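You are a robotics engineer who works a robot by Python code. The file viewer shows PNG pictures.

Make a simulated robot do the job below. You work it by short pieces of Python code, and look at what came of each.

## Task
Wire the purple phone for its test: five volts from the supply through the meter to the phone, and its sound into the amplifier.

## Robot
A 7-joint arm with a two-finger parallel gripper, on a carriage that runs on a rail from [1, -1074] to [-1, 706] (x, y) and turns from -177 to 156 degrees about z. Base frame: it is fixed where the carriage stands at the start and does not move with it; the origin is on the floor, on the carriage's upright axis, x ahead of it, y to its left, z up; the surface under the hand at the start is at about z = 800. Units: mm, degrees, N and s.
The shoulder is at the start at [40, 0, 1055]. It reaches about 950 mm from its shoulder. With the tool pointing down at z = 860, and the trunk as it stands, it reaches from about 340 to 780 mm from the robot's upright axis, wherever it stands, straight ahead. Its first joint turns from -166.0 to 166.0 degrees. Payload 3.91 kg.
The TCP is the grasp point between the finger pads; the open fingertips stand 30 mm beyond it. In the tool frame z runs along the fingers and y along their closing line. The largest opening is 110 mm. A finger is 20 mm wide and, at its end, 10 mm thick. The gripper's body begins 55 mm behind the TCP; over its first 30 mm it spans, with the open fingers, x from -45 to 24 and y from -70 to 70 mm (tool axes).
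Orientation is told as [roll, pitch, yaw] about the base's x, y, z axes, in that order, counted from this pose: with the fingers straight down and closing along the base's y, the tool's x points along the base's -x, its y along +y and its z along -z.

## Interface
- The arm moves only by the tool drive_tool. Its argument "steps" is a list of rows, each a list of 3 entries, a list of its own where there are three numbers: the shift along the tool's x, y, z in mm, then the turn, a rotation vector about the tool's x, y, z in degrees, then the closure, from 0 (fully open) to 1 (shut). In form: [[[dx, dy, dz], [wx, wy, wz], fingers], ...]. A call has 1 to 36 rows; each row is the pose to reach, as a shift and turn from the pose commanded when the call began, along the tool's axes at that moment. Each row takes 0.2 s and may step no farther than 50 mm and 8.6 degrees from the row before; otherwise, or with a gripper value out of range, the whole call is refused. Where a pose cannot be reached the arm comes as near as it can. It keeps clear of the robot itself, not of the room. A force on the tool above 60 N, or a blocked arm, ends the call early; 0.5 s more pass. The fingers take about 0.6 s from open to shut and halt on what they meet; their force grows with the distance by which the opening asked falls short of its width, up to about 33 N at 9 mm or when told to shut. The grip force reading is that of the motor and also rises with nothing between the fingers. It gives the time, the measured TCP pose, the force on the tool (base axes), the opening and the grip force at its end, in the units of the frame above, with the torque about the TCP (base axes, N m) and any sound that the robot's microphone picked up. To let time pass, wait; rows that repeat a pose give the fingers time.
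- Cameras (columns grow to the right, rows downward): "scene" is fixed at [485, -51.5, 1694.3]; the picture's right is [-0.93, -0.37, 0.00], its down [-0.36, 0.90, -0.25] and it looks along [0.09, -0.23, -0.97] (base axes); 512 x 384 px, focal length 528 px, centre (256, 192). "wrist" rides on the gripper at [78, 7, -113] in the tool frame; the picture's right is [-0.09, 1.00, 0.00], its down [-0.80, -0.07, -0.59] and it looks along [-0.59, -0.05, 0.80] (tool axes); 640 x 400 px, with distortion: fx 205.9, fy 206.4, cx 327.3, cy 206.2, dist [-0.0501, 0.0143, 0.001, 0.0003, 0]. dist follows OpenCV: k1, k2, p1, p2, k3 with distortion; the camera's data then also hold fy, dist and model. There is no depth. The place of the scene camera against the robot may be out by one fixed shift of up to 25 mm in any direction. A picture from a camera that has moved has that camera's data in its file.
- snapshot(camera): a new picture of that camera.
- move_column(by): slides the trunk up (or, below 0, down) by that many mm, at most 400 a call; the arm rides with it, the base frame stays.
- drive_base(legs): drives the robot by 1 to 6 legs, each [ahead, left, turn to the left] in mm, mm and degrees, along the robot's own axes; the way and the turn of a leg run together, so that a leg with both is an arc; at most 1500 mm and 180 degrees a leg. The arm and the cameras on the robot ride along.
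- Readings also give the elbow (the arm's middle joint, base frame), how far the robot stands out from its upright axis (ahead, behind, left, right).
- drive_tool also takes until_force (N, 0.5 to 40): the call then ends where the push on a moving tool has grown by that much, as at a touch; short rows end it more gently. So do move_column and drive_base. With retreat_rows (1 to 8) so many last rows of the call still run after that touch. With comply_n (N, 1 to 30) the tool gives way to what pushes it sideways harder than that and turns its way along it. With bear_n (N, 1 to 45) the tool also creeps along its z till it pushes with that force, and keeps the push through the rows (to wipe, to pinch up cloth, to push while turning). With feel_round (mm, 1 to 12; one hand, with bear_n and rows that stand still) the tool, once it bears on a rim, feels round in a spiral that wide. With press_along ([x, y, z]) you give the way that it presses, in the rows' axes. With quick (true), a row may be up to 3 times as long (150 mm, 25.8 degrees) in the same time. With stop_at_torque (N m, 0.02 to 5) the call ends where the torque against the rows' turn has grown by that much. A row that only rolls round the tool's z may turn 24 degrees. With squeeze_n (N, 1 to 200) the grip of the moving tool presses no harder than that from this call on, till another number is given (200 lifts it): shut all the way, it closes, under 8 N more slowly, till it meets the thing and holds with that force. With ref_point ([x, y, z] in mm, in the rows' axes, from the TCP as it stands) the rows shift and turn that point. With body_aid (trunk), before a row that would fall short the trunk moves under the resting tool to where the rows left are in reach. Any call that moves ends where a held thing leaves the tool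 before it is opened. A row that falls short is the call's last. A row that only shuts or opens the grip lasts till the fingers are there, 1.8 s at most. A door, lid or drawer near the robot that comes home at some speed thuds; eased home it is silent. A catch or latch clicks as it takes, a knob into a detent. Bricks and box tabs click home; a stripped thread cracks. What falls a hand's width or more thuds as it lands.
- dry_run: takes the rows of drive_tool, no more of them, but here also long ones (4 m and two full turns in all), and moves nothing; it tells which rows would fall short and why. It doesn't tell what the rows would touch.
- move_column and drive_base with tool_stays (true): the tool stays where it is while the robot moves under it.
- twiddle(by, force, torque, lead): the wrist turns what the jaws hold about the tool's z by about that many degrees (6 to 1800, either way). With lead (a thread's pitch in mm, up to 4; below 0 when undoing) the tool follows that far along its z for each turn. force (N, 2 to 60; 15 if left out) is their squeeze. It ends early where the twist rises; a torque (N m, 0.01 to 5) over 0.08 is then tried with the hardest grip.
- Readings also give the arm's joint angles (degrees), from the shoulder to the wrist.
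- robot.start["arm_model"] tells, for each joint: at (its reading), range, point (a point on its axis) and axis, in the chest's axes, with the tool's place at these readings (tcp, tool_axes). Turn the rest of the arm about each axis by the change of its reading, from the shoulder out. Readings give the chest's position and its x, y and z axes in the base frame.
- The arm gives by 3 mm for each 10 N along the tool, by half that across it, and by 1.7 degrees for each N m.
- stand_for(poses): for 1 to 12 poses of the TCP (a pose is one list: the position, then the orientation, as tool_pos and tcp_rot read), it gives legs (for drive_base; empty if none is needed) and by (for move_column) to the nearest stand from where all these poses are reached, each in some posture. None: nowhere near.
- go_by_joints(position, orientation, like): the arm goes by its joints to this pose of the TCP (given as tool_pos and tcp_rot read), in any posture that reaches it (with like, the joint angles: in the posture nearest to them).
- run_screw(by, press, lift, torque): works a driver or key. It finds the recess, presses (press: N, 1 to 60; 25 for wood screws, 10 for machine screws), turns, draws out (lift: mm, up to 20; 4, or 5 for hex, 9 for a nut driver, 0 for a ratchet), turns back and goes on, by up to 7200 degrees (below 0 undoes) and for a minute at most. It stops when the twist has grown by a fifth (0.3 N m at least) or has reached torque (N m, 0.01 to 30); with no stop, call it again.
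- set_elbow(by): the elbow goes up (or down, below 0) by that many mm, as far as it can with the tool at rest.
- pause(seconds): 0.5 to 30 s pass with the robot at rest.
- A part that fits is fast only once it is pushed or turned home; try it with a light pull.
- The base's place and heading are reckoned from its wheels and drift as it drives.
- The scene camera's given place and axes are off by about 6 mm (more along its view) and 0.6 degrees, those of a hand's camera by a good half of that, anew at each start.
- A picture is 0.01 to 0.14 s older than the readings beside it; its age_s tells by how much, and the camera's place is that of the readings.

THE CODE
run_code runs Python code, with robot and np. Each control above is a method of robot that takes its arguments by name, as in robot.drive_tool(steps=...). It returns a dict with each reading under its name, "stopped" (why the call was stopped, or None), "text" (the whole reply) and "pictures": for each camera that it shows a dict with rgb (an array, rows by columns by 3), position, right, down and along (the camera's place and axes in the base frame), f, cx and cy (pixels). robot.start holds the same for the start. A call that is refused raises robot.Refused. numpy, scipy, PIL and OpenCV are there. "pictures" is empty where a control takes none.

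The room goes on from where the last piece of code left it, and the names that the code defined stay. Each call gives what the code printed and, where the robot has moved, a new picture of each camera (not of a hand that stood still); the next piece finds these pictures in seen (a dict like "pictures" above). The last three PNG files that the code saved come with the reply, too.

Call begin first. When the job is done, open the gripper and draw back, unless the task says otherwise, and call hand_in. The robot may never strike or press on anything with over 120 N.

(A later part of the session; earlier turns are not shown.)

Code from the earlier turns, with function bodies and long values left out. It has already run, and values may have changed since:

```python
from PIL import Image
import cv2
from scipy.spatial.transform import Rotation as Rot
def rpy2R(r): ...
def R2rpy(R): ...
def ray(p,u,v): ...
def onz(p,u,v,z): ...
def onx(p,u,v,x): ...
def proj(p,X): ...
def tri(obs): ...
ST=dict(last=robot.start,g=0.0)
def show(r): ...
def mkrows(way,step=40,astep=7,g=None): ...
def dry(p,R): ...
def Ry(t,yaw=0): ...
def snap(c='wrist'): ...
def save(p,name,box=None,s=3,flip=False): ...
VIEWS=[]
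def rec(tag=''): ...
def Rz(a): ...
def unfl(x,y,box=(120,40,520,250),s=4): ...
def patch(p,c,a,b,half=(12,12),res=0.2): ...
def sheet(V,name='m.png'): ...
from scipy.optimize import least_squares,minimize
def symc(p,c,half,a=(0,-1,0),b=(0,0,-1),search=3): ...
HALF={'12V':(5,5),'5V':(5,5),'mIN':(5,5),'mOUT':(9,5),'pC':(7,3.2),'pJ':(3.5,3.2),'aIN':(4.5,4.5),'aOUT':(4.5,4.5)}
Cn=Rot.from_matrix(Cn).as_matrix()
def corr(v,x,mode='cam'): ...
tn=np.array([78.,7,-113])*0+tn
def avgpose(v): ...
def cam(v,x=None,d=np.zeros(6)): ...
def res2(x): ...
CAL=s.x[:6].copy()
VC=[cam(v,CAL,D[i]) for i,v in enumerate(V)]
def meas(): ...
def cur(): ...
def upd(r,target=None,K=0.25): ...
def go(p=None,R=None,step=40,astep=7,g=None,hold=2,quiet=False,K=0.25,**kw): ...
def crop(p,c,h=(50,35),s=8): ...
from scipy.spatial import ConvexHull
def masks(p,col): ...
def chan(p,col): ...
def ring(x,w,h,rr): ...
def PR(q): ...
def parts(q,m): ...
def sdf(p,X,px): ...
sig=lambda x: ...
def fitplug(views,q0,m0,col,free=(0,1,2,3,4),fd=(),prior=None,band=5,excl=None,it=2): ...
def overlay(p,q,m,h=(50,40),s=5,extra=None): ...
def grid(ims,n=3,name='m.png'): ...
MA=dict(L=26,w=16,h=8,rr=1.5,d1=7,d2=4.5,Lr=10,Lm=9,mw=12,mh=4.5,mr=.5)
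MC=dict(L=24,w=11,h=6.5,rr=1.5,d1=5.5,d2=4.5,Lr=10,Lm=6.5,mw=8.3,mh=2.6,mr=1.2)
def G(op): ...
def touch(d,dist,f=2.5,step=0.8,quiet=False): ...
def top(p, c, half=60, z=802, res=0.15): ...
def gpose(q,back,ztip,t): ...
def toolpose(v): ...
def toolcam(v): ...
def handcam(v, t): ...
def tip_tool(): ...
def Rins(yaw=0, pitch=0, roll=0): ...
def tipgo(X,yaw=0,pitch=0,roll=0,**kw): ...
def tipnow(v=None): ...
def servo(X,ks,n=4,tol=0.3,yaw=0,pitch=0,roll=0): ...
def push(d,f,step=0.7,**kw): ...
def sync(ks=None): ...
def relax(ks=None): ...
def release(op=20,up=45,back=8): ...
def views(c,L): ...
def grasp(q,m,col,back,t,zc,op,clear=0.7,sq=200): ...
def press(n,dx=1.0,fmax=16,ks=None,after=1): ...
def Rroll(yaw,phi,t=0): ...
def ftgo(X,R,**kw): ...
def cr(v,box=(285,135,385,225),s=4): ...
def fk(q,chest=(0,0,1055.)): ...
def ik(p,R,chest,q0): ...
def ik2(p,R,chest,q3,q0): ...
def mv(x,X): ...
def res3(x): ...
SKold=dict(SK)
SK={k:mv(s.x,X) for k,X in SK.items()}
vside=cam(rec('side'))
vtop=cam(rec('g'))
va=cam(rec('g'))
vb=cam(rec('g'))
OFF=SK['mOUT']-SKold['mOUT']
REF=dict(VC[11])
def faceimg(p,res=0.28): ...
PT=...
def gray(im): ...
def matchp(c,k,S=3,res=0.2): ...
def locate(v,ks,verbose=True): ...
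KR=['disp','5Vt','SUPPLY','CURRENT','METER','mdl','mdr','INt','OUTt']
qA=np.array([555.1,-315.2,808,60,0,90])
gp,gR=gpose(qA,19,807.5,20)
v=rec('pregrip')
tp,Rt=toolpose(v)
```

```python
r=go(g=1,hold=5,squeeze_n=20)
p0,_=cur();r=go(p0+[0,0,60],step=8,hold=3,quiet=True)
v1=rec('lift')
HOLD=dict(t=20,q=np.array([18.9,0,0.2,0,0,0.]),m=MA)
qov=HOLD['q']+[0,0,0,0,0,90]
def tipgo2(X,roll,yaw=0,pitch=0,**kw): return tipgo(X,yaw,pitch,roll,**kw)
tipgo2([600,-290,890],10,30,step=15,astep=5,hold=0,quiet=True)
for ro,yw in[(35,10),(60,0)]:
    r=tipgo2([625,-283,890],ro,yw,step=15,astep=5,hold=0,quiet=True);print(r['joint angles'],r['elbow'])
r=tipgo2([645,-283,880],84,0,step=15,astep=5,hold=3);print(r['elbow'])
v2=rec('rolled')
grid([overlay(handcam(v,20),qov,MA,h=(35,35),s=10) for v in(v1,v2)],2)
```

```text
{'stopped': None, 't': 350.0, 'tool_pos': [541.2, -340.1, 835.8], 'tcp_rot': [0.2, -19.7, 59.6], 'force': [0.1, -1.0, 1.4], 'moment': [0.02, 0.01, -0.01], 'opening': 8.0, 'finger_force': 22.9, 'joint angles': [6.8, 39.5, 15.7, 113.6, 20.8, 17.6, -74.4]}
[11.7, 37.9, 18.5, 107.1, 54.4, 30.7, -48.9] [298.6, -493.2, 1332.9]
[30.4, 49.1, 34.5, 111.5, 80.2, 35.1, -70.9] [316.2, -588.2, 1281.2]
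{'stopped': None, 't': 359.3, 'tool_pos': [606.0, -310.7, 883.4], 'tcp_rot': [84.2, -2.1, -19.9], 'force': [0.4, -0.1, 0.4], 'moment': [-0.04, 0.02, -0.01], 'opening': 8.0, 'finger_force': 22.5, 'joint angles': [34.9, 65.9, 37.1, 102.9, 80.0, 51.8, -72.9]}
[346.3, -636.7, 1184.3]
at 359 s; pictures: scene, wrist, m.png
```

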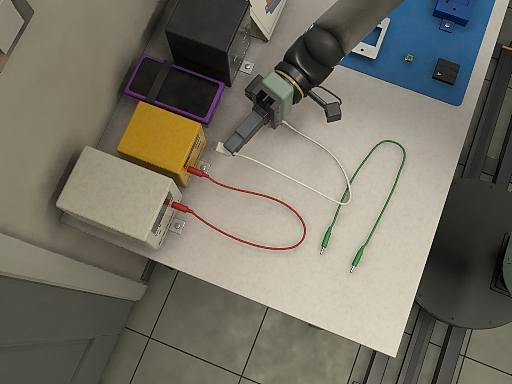

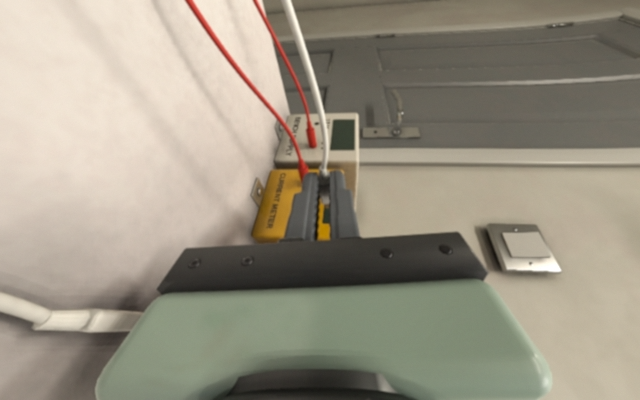

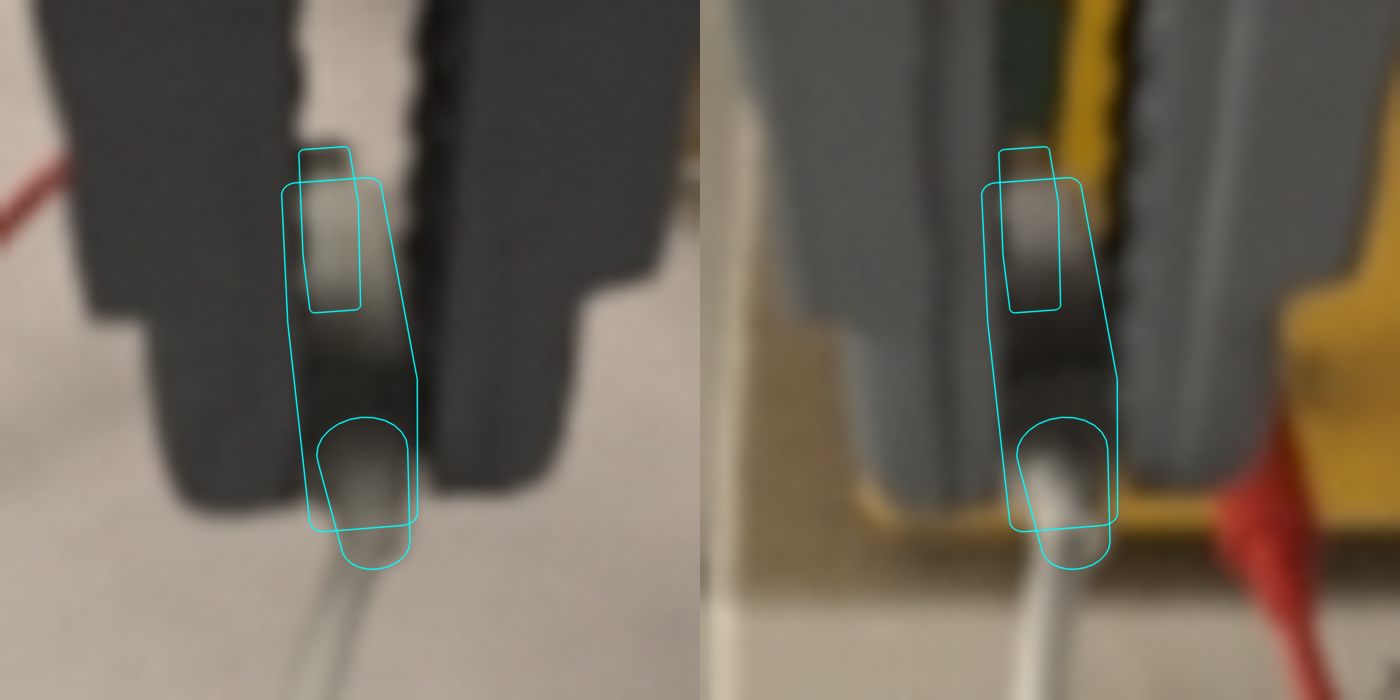

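```python
c=cam(v2)
print(onz(c,35,322,805),onz(c,88,320,805),onz(c,135,322,805))
save(v2,'m0.png',(0,250,200,400),6)
r=tipgo2([645,-255,905],70,0,step=10,astep=5,hold=3,quiet=True)
v=rec('x');s_=snap('scene');save(s_,'m.png',(180,40,420,260),5)
```

```text
[ 554.88 -390.48  805.  ] [ 568.67 -389.37  805.  ] [ 588.36 -388.82  805.  ]
at 361 s; pictures: scene, wrist, m0.png, m.png
```

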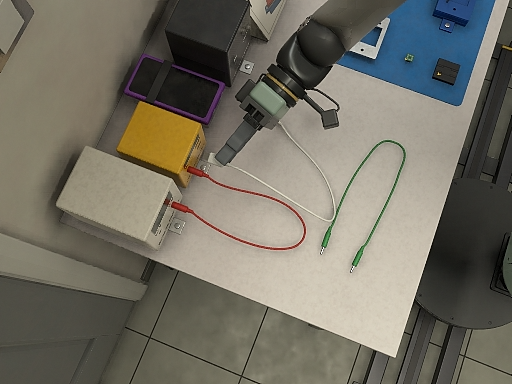

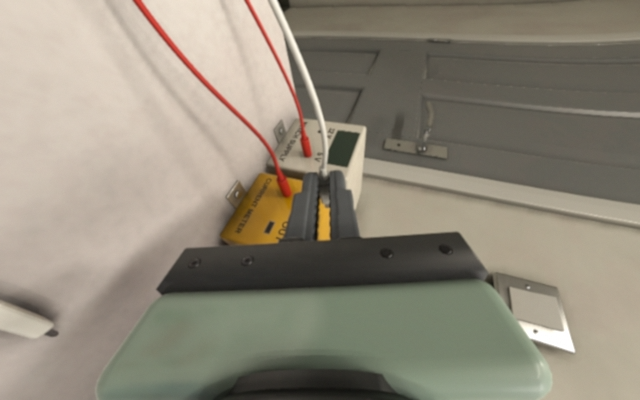

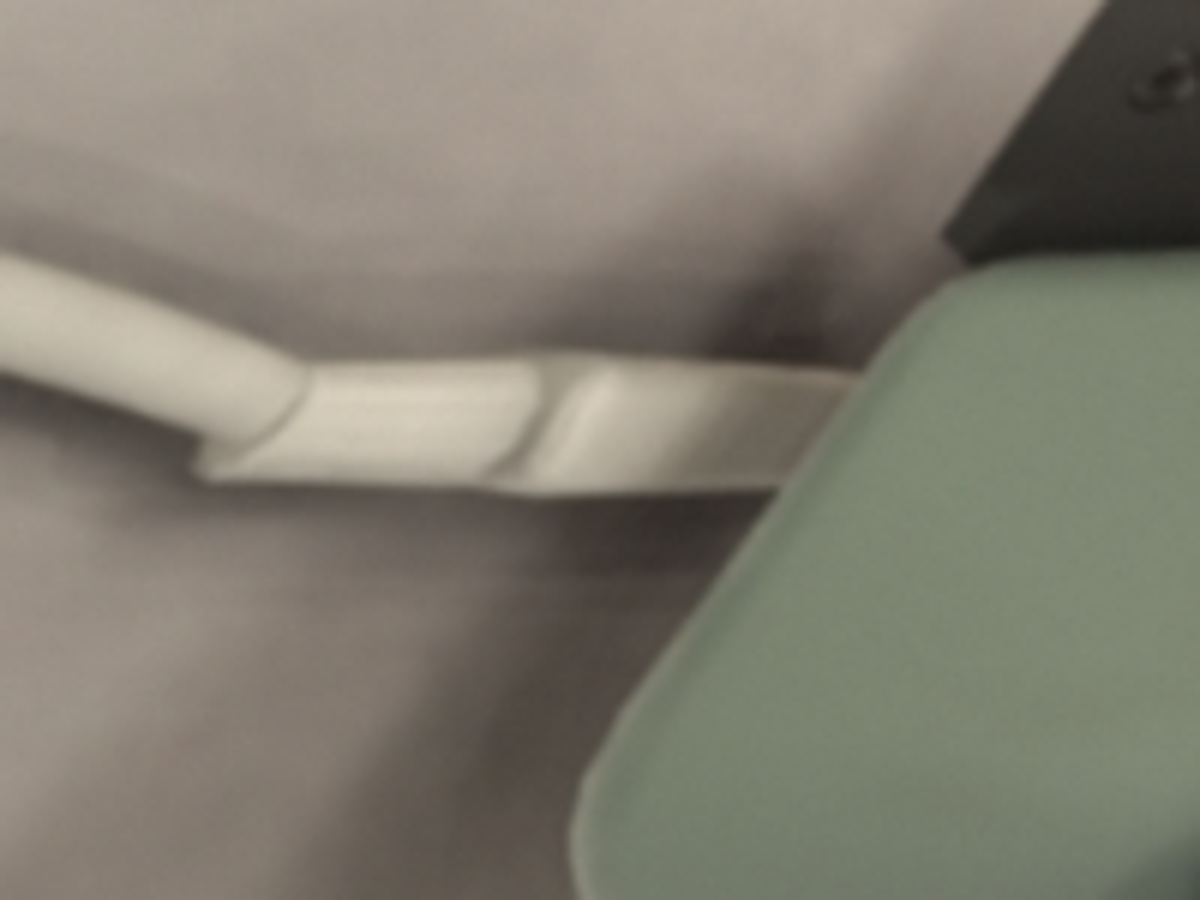

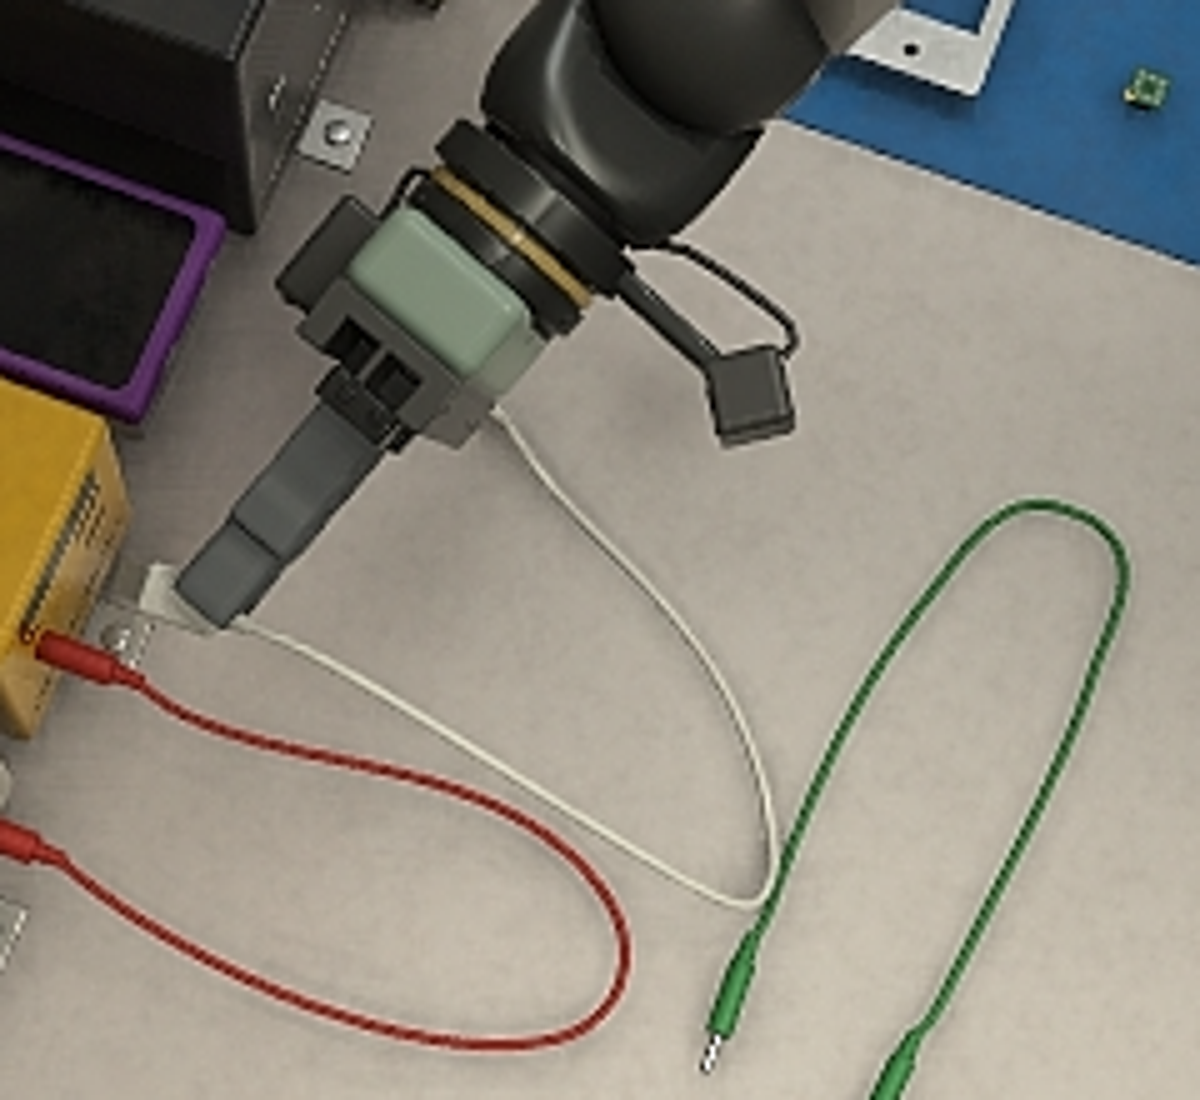

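```python
c=cam(v);print('C tip',onz(c,56,333,806))
ims=[]
for y in(-215,-175):
    r=tipgo2([630,y,910],70,0,step=8,astep=5,hold=3,quiet=True)
    s_=snap('scene');ims.append(np.array(Image.fromarray(s_['rgb']).crop((180,70,380,270)).resize((800,800),Image.BICUBIC)))
grid(ims,2)
```

```text
C tip [ 601.07 -396.9   806.  ]
at 365 s; pictures: scene, wrist, m.png
```

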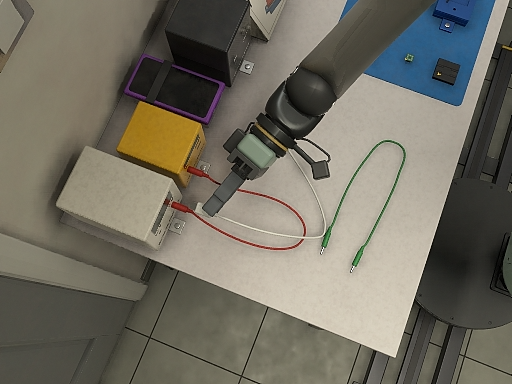

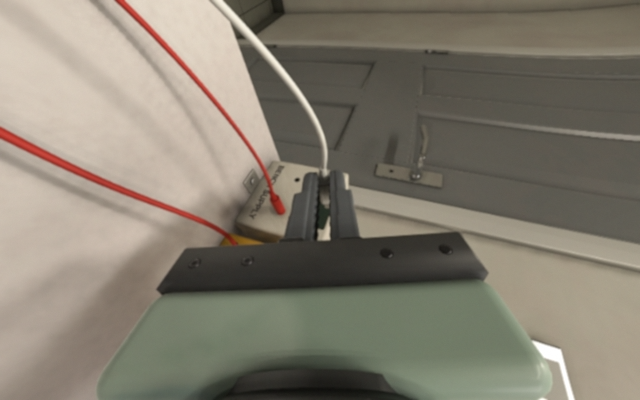

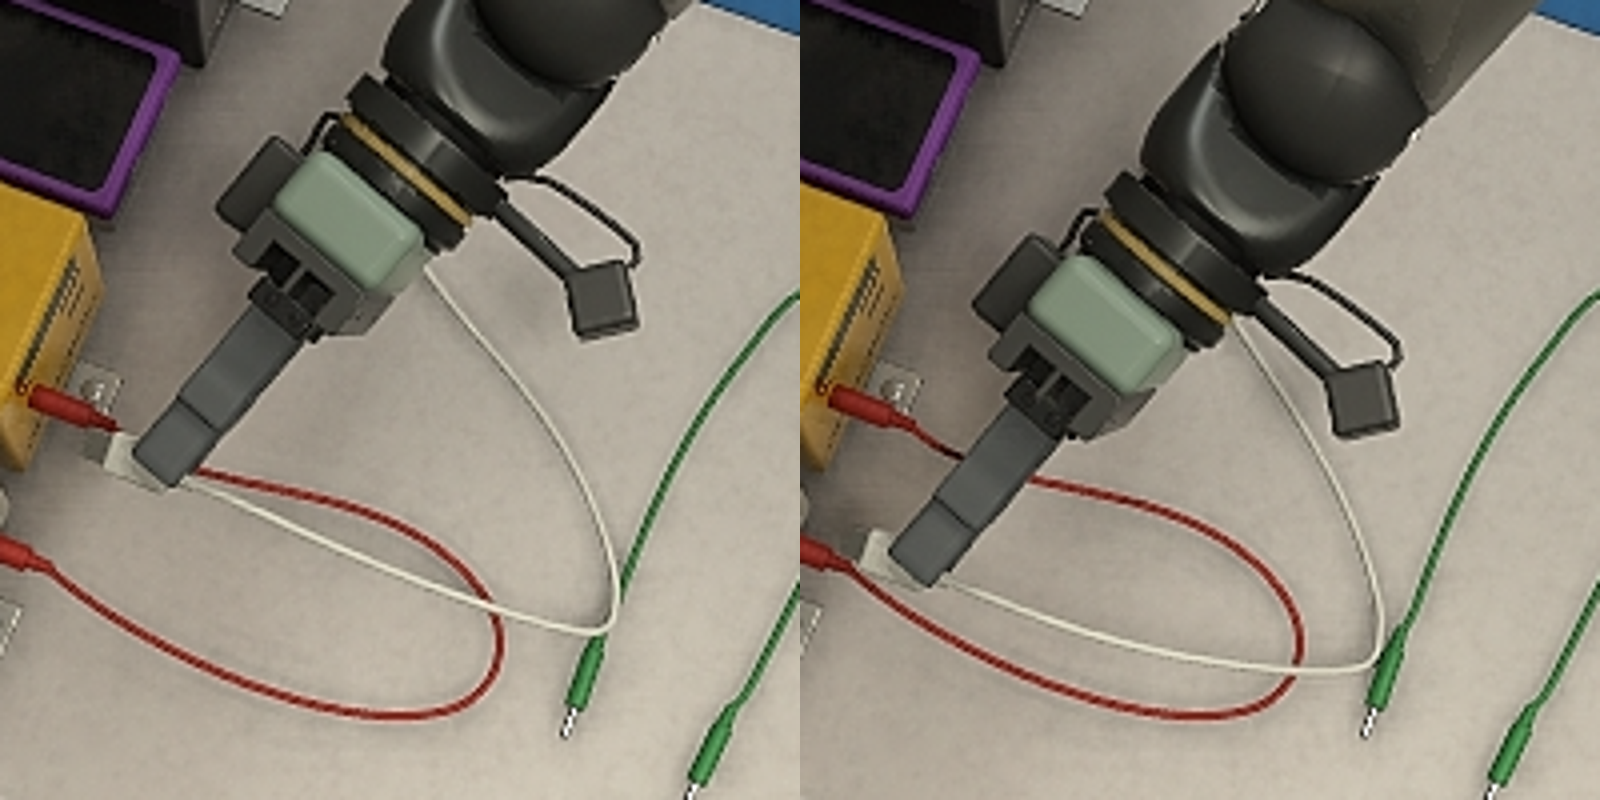

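```python
r=tipgo2([640,-283,905],78,0,step=10,astep=5,hold=0,quiet=True)
r=tipgo2([645,-350,880],84,0,step=10,astep=5,hold=3)
v=rec('x');save(v,'m.png',(0,150,330,400),4)
c=cam(v)
```

```text
{'stopped': None, 't': 369.9, 'tool_pos': [605.9, -376.1, 882.8], 'tcp_rot': [84.2, -2.3, -20.0], 'force': [-0.9, -0.6, 0.3], 'moment': [0.03, -0.06, 0.0], 'opening': 8.0, 'finger_force': 22.0, 'joint angles': [39.0, 64.8, 33.3, 100.5, 73.7, 57.9, -68.2]}
at 370 s; pictures: scene, wrist, m.png
```

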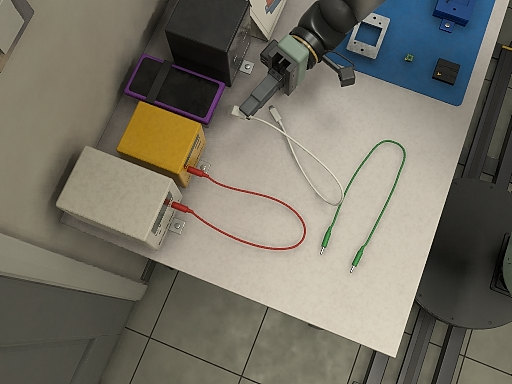

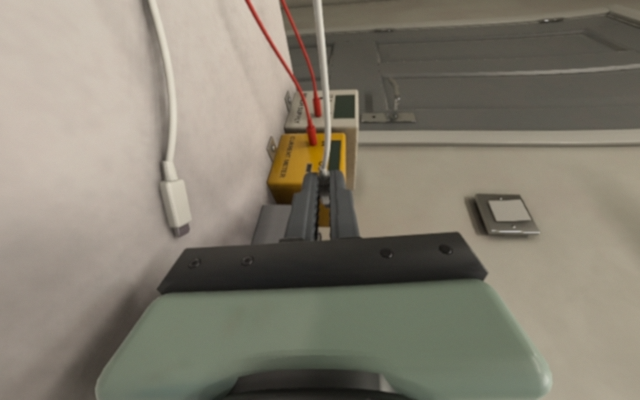

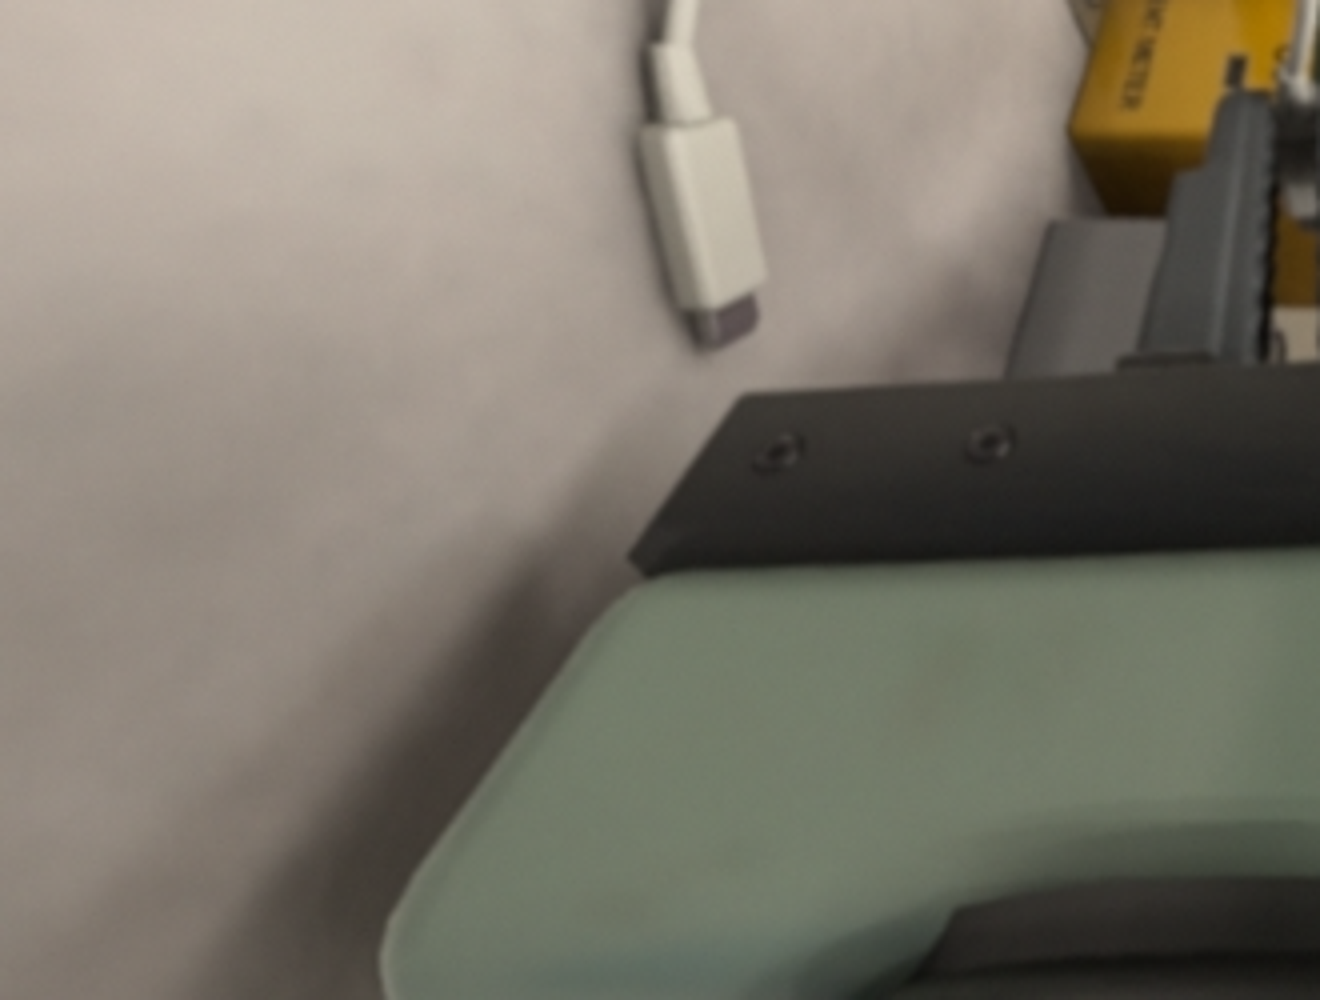

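```python
F=onz(c,181,226,803.3);B=onz(c,172,181,803.3);print(F,B,onz(c,181,226,806),onz(c,172,181,806))
MC.update(L=24.5,w=12.3,h=6.5,rr=1.2,d1=5.6,d2=4.8,Lr=10,Lm=6.7)
yw=np.degrees(np.arctan2(F[1]-B[1],F[0]-B[0]));print(yw)
F2=onz(c,181,226,806)
grid([overlay(c,np.r_[F,yw,0,0],MC,h=(35,45),s=8),overlay(c,np.r_[F2,yw,0,90],MC,h=(35,45),s=8)],2)
```

```text
[ 588.89 -406.03  803.3 ] [ 569.18 -388.57  803.3 ] [ 586.19 -407.35  806.  ] [ 567.03 -390.36  806.  ]
-41.548679544976125
at 370 s; pictures: m.png
```

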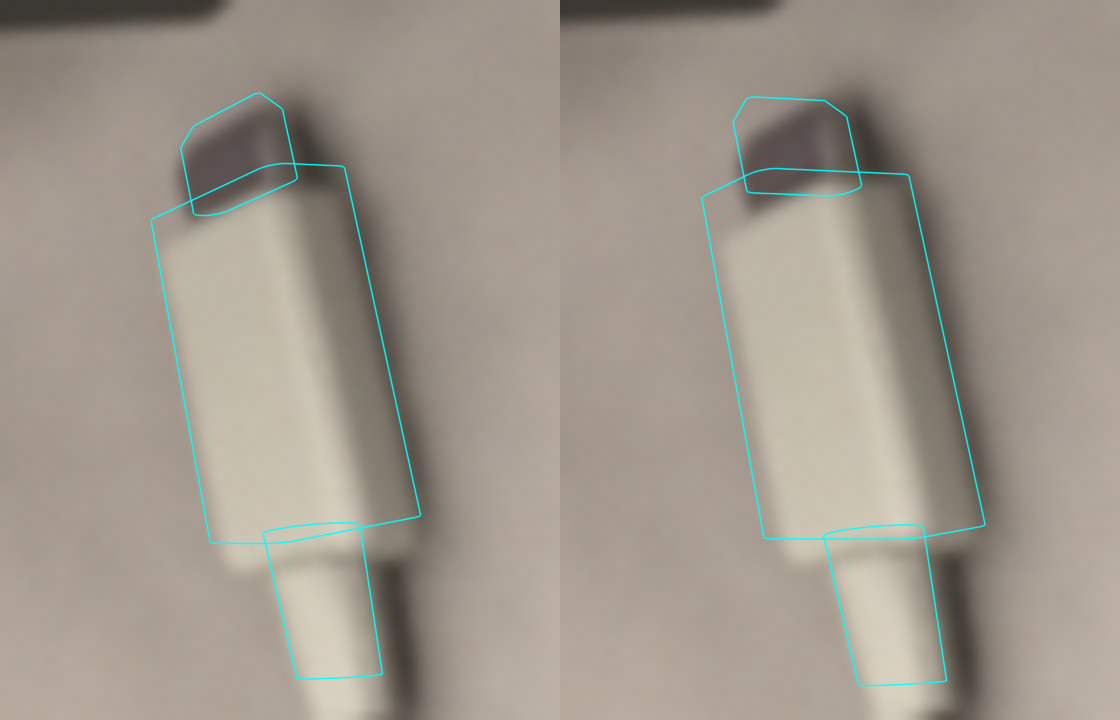

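```python
r=tipgo2([645,-350,857],84,0,step=4,hold=2,until_force=3,quiet=True)
r=tipgo2([645,-350,851],84,0,step=1.5,hold=3,until_force=2.5)
ims=[]
for y in(-325,-305,-283):
    r=tipgo2([645,y,851],84,0,step=3,hold=2,until_force=3,quiet=True)
    v=rec('x');ims.append(v['rgb'][60:400,0:380])
    if r['stopped']:break
grid(ims,3)
```

```text
{'stopped': None, 't': 373.3, 'tool_pos': [606.2, -378.3, 852.1], 'tcp_rot': [84.8, -2.0, -20.0], 'force': [0.9, -0.1, 0.2], 'moment': [-0.02, 0.0, -0.03], 'opening': 8.0, 'finger_force': 22.2, 'joint angles': [38.4, 68.8, 32.3, 98.2, 73.0, 58.3, -69.6]}
at 380 s; pictures: scene, wrist, m.png
```

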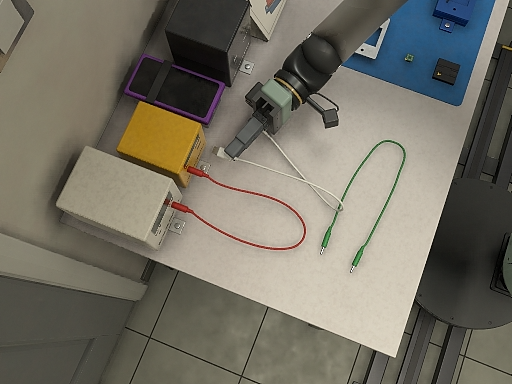

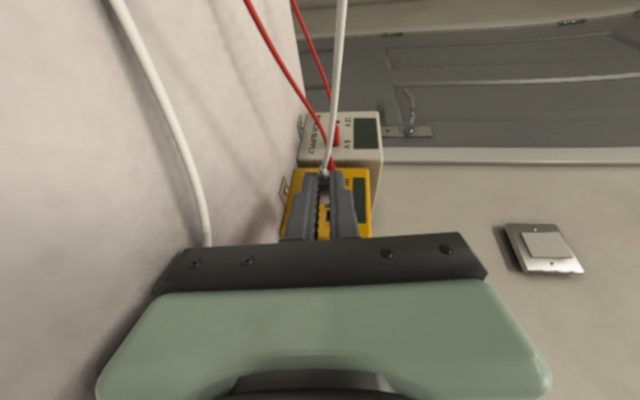

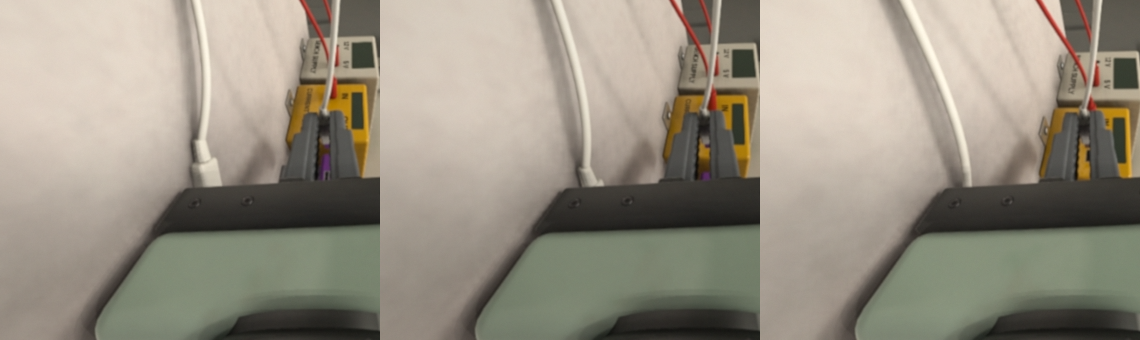

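```python
print(ST['last']['force'],ST['last']['moment'])
tp,Rt,cc=locate(v,KR);ST['cmd']=(tp,Rt)
r=tipgo2(SK['mOUT']+[-3.5,0,0.3],84,0,step=2.5,hold=3,until_force=3,K=0)
v=rec('x');tp,Rt,cc=locate(v,KR)
def slit(v,cc,k,wh,s=14,h=(26,26)):
    # picture round the tip with the socket's outline (green) and the plug model (cyan)
    hc=handcam(v,HOLD['t']);q=HOLD['q']+[0,0,0,0,0,HOLD.get('r0',0)];ps=parts(q,HOLD['m']);c=np.round(proj(hc,ps[2].mean(0))).astype(int)
    im=np.array(Image.fromarray(v['rgb']).crop((c[0]-h[0],c[1]-h[1],c[0]+h[0],c[1]+h[1])).resize((2*h[0]*s,2*h[1]*s),Image.BICUBIC))
    im=np.clip(255*(im/255.)**0.7,0,255).astype(np.uint8);raw=im.copy()
    for uv,col in[(proj(hc,ps[0]),(0,255,255)),(proj(hc,ps[2]),(0,255,255)),(proj(cc,SK[k]+ring(0,wh[0],wh[1],wh[2])),(0,255,0))]:
        uv=(uv-c+h+0.5)*s-0.5;hv=uv[ConvexHull(uv).vertices];cv2.polylines(im,[np.round(hv*16).astype(np.int32)],True,col,1,cv2.LINE_AA,4)
    Image.fromarray(np.hstack([np.rot90(raw,1),np.rot90(im,1)]) if HOLD.get('r0',0) else np.hstack([raw[::-1,::-1],im[::-1,::-1]])).save('m.png')
HOLD['r0']=90
slit(v,cc,'mOUT',(13,5.3,.3))
```

```text
[0.1, 0.2, 0.5] [-0.01, 0.0, 0.0]
   disp 0.89 [-1.26  0.65];   5Vt 0.89 [-0.6   0.76];   SUPPLY 0.79 [-1.    0.65];   CURRENT 0.59 [ 0.9  -0.58];   mdl 0.97 [0.36 0.16];   mdr 0.84 [-0.28 -0.32];   INt 0.25 [-0.26 -0.19];
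n 3 d [ 0.27  0.51  0.14 -0.03  0.03  0.04] tip [ 645.01 -283.75  850.43] rpy [ 83.99  -1.94 -20.01] est tip [ 645.   -283.22  850.72]
{'stopped': None, 't': 382.5, 'tool_pos': [628.1, -310.9, 852.5], 'tcp_rot': [84.6, -2.0, -19.4], 'force': [-0.1, 0.6, -0.3], 'moment': [0.02, 0.01, -0.02], 'opening': 8.0, 'finger_force': 22.1, 'joint angles': [32.4, 71.0, 35.6, 95.6, 77.2, 53.1, -70.6]}
   disp 0.9 [-1.26  0.43];   5Vt 0.9 [-0.58  0.49];   SUPPLY 0.79 [-1.    0.27];   CURRENT 0.3 [-0.26  0.21];   METER 0.18 [1.16 0.94];   mdl 0.98 [ 0.56 -0.17];   mdr 0.96 [-0.23 -0.36];   INt 0.63 [-0.18  0.13];
n 4 d [ 0.1   0.05 -0.33 -0.01  0.03  0.09] tip [ 666.67 -282.59  849.85] rpy [ 84.68  -1.99 -19.48] est tip [ 666.94 -283.04  849.97]
at 383 s; pictures: scene, wrist, m.png
```

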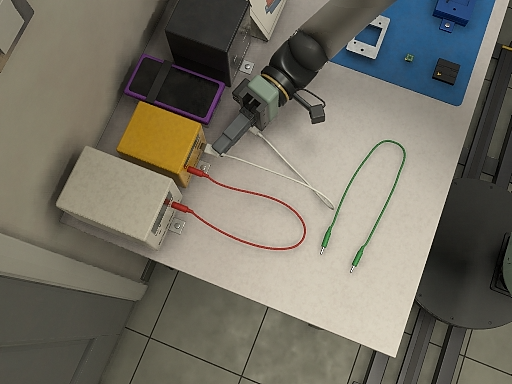

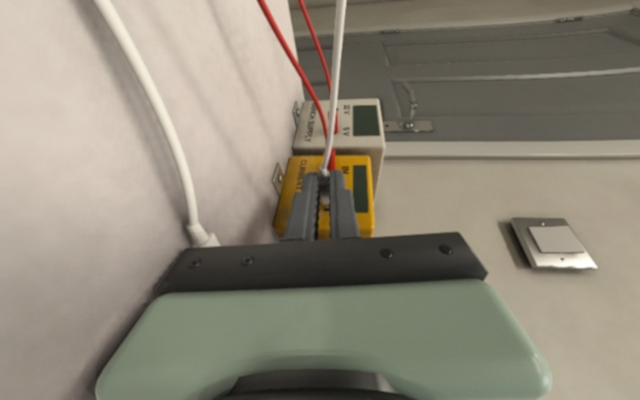

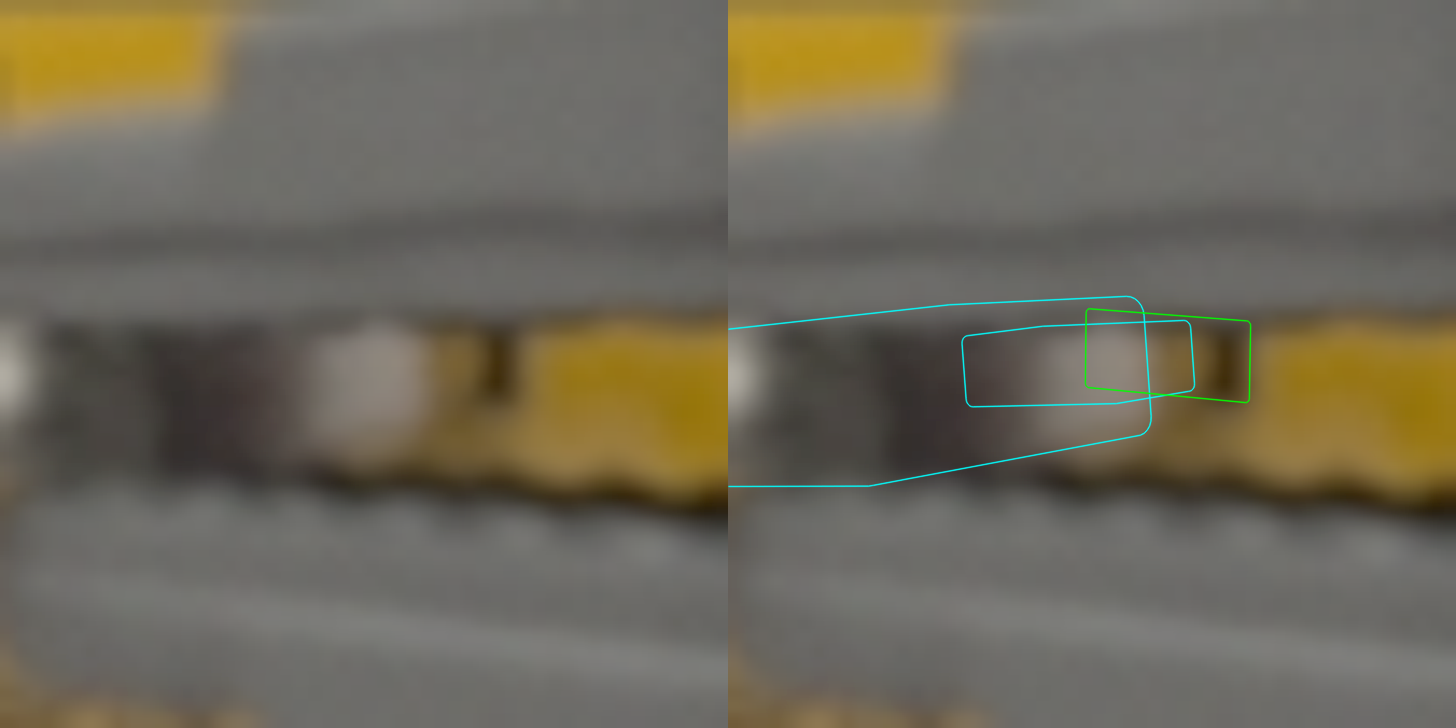

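```python
KS=['5Vt','mdl','mdr','disp','SUPPLY']
ST['cmd']=(tp,Rt)
r=push([9,-0.3,-0.05],4,step=0.6)
v=rec('x');tp,Rt,cc=locate(v,KS);slit(v,cc,'mOUT',(13,5.3,.3))
```

```text
{'stopped': "stopped in row 13: the force on the tool changed by as much as was asked; the commanded pose now lies on the row's line, as far along as the tool got", 't': 385.7, 'tool_pos': [633.5, -310.3, 853.0], 'tcp_rot': [84.7, -2.0, -19.6], 'force': [-0.1, 0.0, -0.4], 'moment': [0.01, 0.02, 0.03], 'opening': 8.0, 'finger_force': 22.3, 'joint angles': [31.9, 71.3, 35.5, 94.4, 76.8, 53.3, -69.6]}
push True [-0.1, 0.0, -0.4] [0.01, 0.02, 0.03] 8.0 tip [ 672.01 -282.24  850.28]
   5Vt 0.89 [-0.08  0.02];   mdl 0.97 [ 0.83 -0.34];   mdr 0.98 [ 0.26 -0.34];   disp 0.9 [-0.54  0.13];   SUPPLY 0.8 [-0.47 -0.15];
n 4 d [-0.03  0.36 -0.34 -0.01  0.01  0.04] tip [ 671.98 -282.69  849.87] rpy [ 84.7   -1.99 -19.55] est tip [ 672.01 -282.24  850.28]
at 386 s; pictures: scene, wrist, m.png
```

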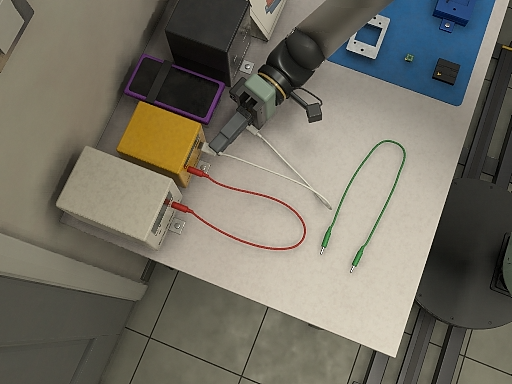

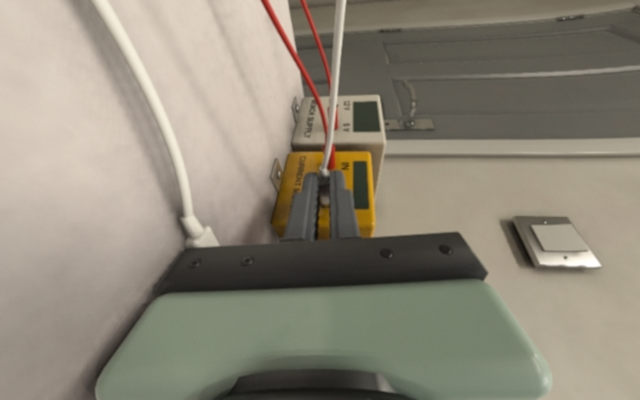

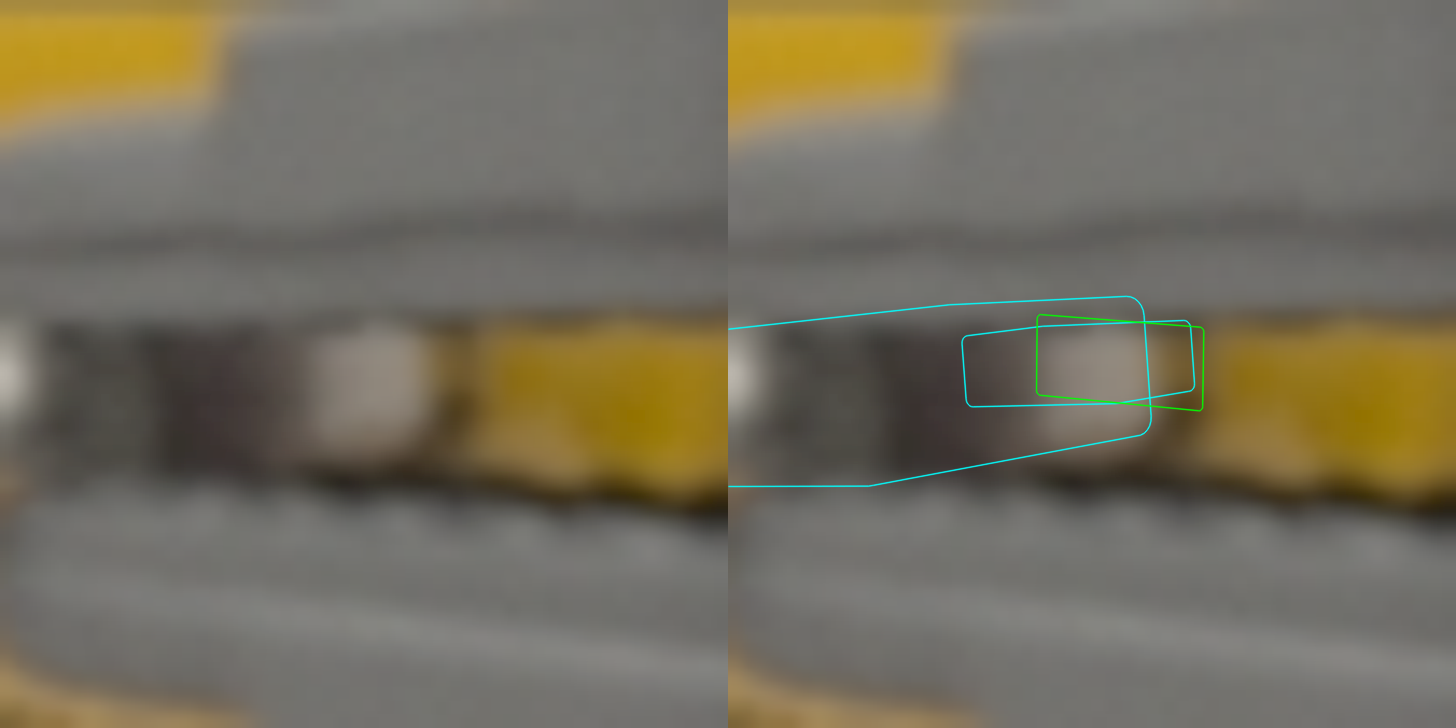

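```python
ST['cmd']=(tp,Rt)
v=press(6,fmax=9)
tp,Rt,cc=locate(v,KS);slit(v,cc,'mOUT',(13,5.3,.3))
```

```text
cmd [ 672.98 -282.69  849.87] seen [ 672.09 -282.65  849.87] F [-2.9, -1.3, -0.1] M [-0.01, 0.0, 0.07] 8.0 []
cmd [ 673.98 -282.69  849.87] seen [ 672.21 -282.56  849.85] F [-5.7, -1.1, 0.5] M [0.01, 0.01, 0.17] 8.0 []
cmd [ 674.98 -282.69  849.87] seen [ 672.76 -282.23  849.88] F [-7.8, -0.3, 0.5] M [0.0, 0.02, 0.18] 8.0 []
cmd [ 675.98 -282.69  849.87] seen [ 672.76 -282.25  849.88] F [-8.2, -0.5, 1.3] M [0.01, -0.05, 0.21] 8.0 []
cmd [ 676.98 -282.69  849.87] seen [ 673.07 -282.3   849.87] F [-11.0, -1.1, 0.2] M [0.04, 0.0, 0.21] 8.0 []
   5Vt 0.89 [-0.71  0.21];   mdl 0.97 [ 0.28 -0.28];   mdr 0.98 [-0.46 -0.3 ];   disp 0.9 [-1.61  0.23];   SUPPLY 0.8 [-1.01 -0.07];
n 4 d [ 0.13 -0.12 -0.3  -0.02  0.02  0.06] tip [ 673.07 -282.3   849.87] rpy [ 84.84  -2.01 -18.81] est tip [ 676.98 -282.69  849.87]
at 390 s; pictures: scene, wrist, m.png
```

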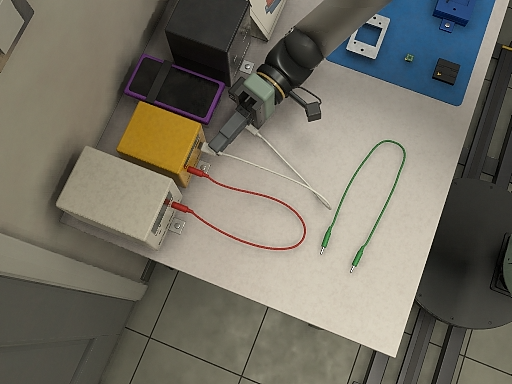

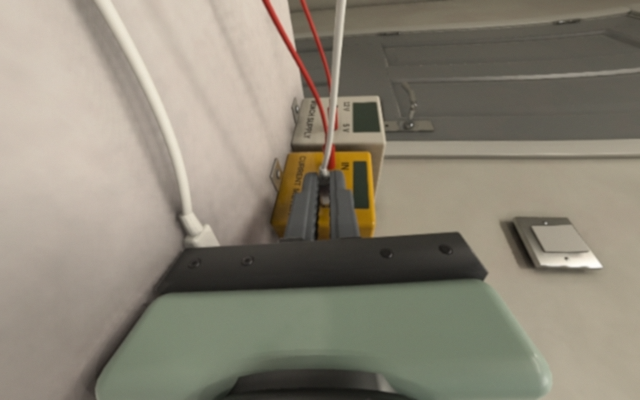

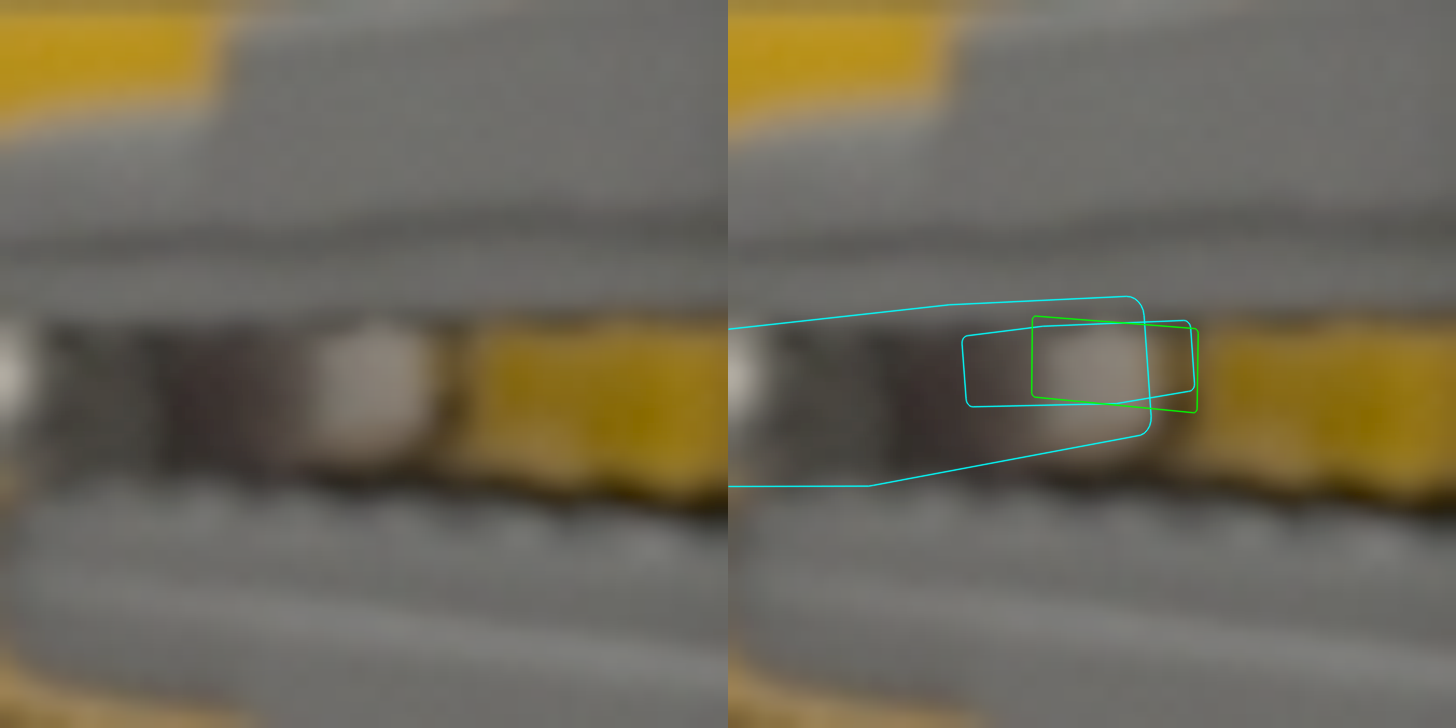

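```python
r=tipgo2([665.5,-282.8,850],84.3,0,step=2,hold=2,K=0,quiet=True);print(r['force'])
r=tipgo2([666,-283,857],84.3,0,step=2,hold=2,K=0,quiet=True)
sync();print(tipnow())
r=push([8,0,0],3,step=0.6)
v=rec('x');tp,Rt,cc=locate(v,KS);ST['cmd']=(tp,Rt)
v=press(3,fmax=6)
r=tipgo2([666,-283,857],84.3,0,step=2,hold=2,K=0,quiet=True)
```

```text
[0.5, 0.4, -1.2]
[ 665.38 -283.07  857.31]
{'stopped': "stopped in row 10: the force on the tool changed by as much as was asked; the commanded pose now lies on the row's line, as far along as the tool got", 't': 395.7, 'tool_pos': [631.8, -311.5, 859.7], 'tcp_rot': [84.6, -2.4, -20.0], 'force': [-0.8, 0.3, 0.2], 'moment': [-0.01, 0.02, 0.0], 'opening': 8.0, 'finger_force': 21.7, 'joint angles': [32.5, 70.2, 36.1, 95.9, 77.6, 52.6, -70.4]}
push True [-0.8, 0.3, 0.2] [-0.01, 0.02, 0.0] 8.0 tip [ 670.52 -283.72  857.1 ]
   5Vt 0.9 [1.59 0.01];   mdl 0.97 [ 2.64 -0.27];   mdr 0.73 [ 1.72 -1.06];   disp 0.89 [1.35 0.21];   SUPPLY 0.78 [ 1.62 -0.27];
n 3 d [-0.09  2.25 -0.22 -0.    0.01  0.02] tip [ 670.41 -281.94  857.38] rpy [ 84.6   -2.31 -19.98] est tip [ 670.52 -283.72  857.1 ]
cmd [ 671.41 -281.94  857.38] seen [ 670.48 -281.72  857.38] F [-2.3, -0.3, -1.0] M [-0.02, 0.05, 0.02] 8.0 []
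cmd [ 672.41 -281.94  857.38] seen [ 670.58 -281.59  857.35] F [-5.9, 0.4, 0.3] M [-0.02, 0.02, 0.14] 8.0 []
cmd [ 673.41 -281.94  857.38] seen [ 670.48 -281.83  857.42] F [-5.6, -0.6, 0.7] M [0.01, 0.0, 0.12] 8.0 []
at 400 s; pictures: scene, wrist
```

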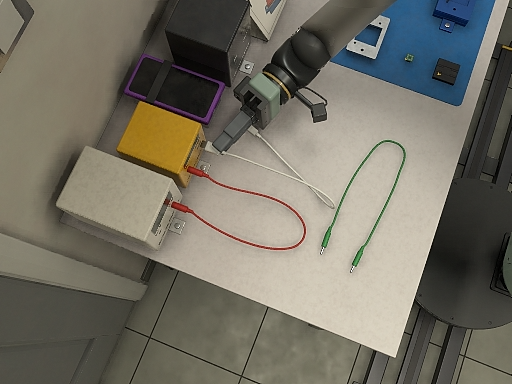

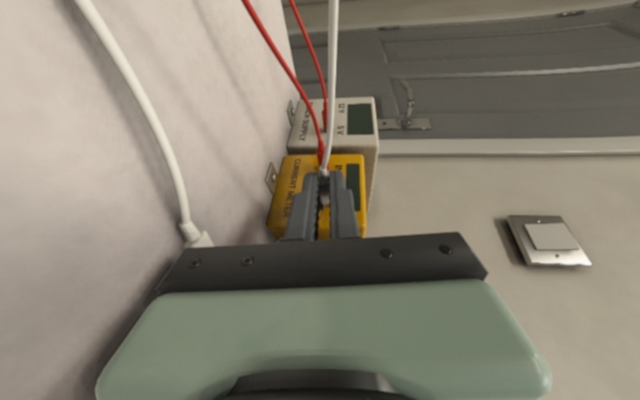

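```python
r=tipgo2([666,-283.3,850],84.3,0,step=2,hold=3,K=0,quiet=True)
for i in range(2):
    sync();print(tipnow(),R2rpy(cur()[1]))
    e=np.array([667,-283.4,849.7])-tipnow()
    if np.abs(e[1:]).max()<0.25:break
    r=tipgo2([667,-283.4,849.7],84.4,0,step=2,hold=3,K=0,quiet=True)
r=push([9,0,0],3.5,step=0.6)
v=rec('x');tp,Rt,cc=locate(v,KS);ST['cmd']=(tp,Rt)
v=press(5,fmax=10)
```

```text
[ 666.06 -284.18  850.24] [ 84.71  -1.69 -20.18]
[ 666.97 -283.71  849.38] [ 84.64  -1.65 -19.63]
{'stopped': "stopped in row 11: the force on the tool changed by as much as was asked; the commanded pose now lies on the row's line, as far along as the tool got", 't': 405.6, 'tool_pos': [631.3, -310.7, 851.2], 'tcp_rot': [85.1, -2.1, -20.1], 'force': [0.1, 0.5, -0.3], 'moment': [-0.02, 0.01, 0.07], 'opening': 8.0, 'finger_force': 21.6, 'joint angles': [32.4, 71.5, 36.0, 95.1, 77.5, 52.7, -70.8]}
push True [0.1, 0.5, -0.3] [-0.02, 0.01, 0.07] 8.0 tip [ 670.06 -282.95  848.81]
   5Vt 0.89 [-1.33 -0.09];   mdl 0.97 [-0.17 -0.45];   mdr 0.98 [-0.71 -0.41];   disp 0.9 [-2.04 -0.18];   SUPPLY 0.8 [-1.8  -0.17];
n 4 d [ 0.31 -0.2  -0.36 -0.04 -0.    0.03] tip [ 670.73 -283.17  849.82] rpy [ 85.02  -2.07 -20.16] est tip [ 670.06 -282.95  848.81]
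cmd [ 671.73 -283.17  849.82] seen [ 670.95 -283.07  849.87] F [-0.9, 2.3, -0.5] M [0.01, 0.01, 0.12] 8.0 []
cmd [ 672.73 -283.17  849.82] seen [ 671.15 -283.07  849.85] F [-3.0, 1.0, 0.3] M [-0.01, 0.0, 0.16] 8.0 []
cmd [ 673.73 -283.17  849.82] seen [ 671.86 -282.76  849.85] F [-4.4, 0.0, 0.4] M [0.0, -0.03, 0.14] 8.0 []
cmd [ 674.73 -283.17  849.82] seen [ 671.72 -283.2   849.82] F [-6.0, 1.6, -0.1] M [0.02, 0.02, 0.22] 8.0 []
cmd [ 675.73 -283.17  849.82] seen [ 672.54 -282.76  849.87] F [-9.8, 0.7, 0.6] M [0.06, 0.0, 0.28] 8.0 []
at 410 s; pictures: scene, wrist
```

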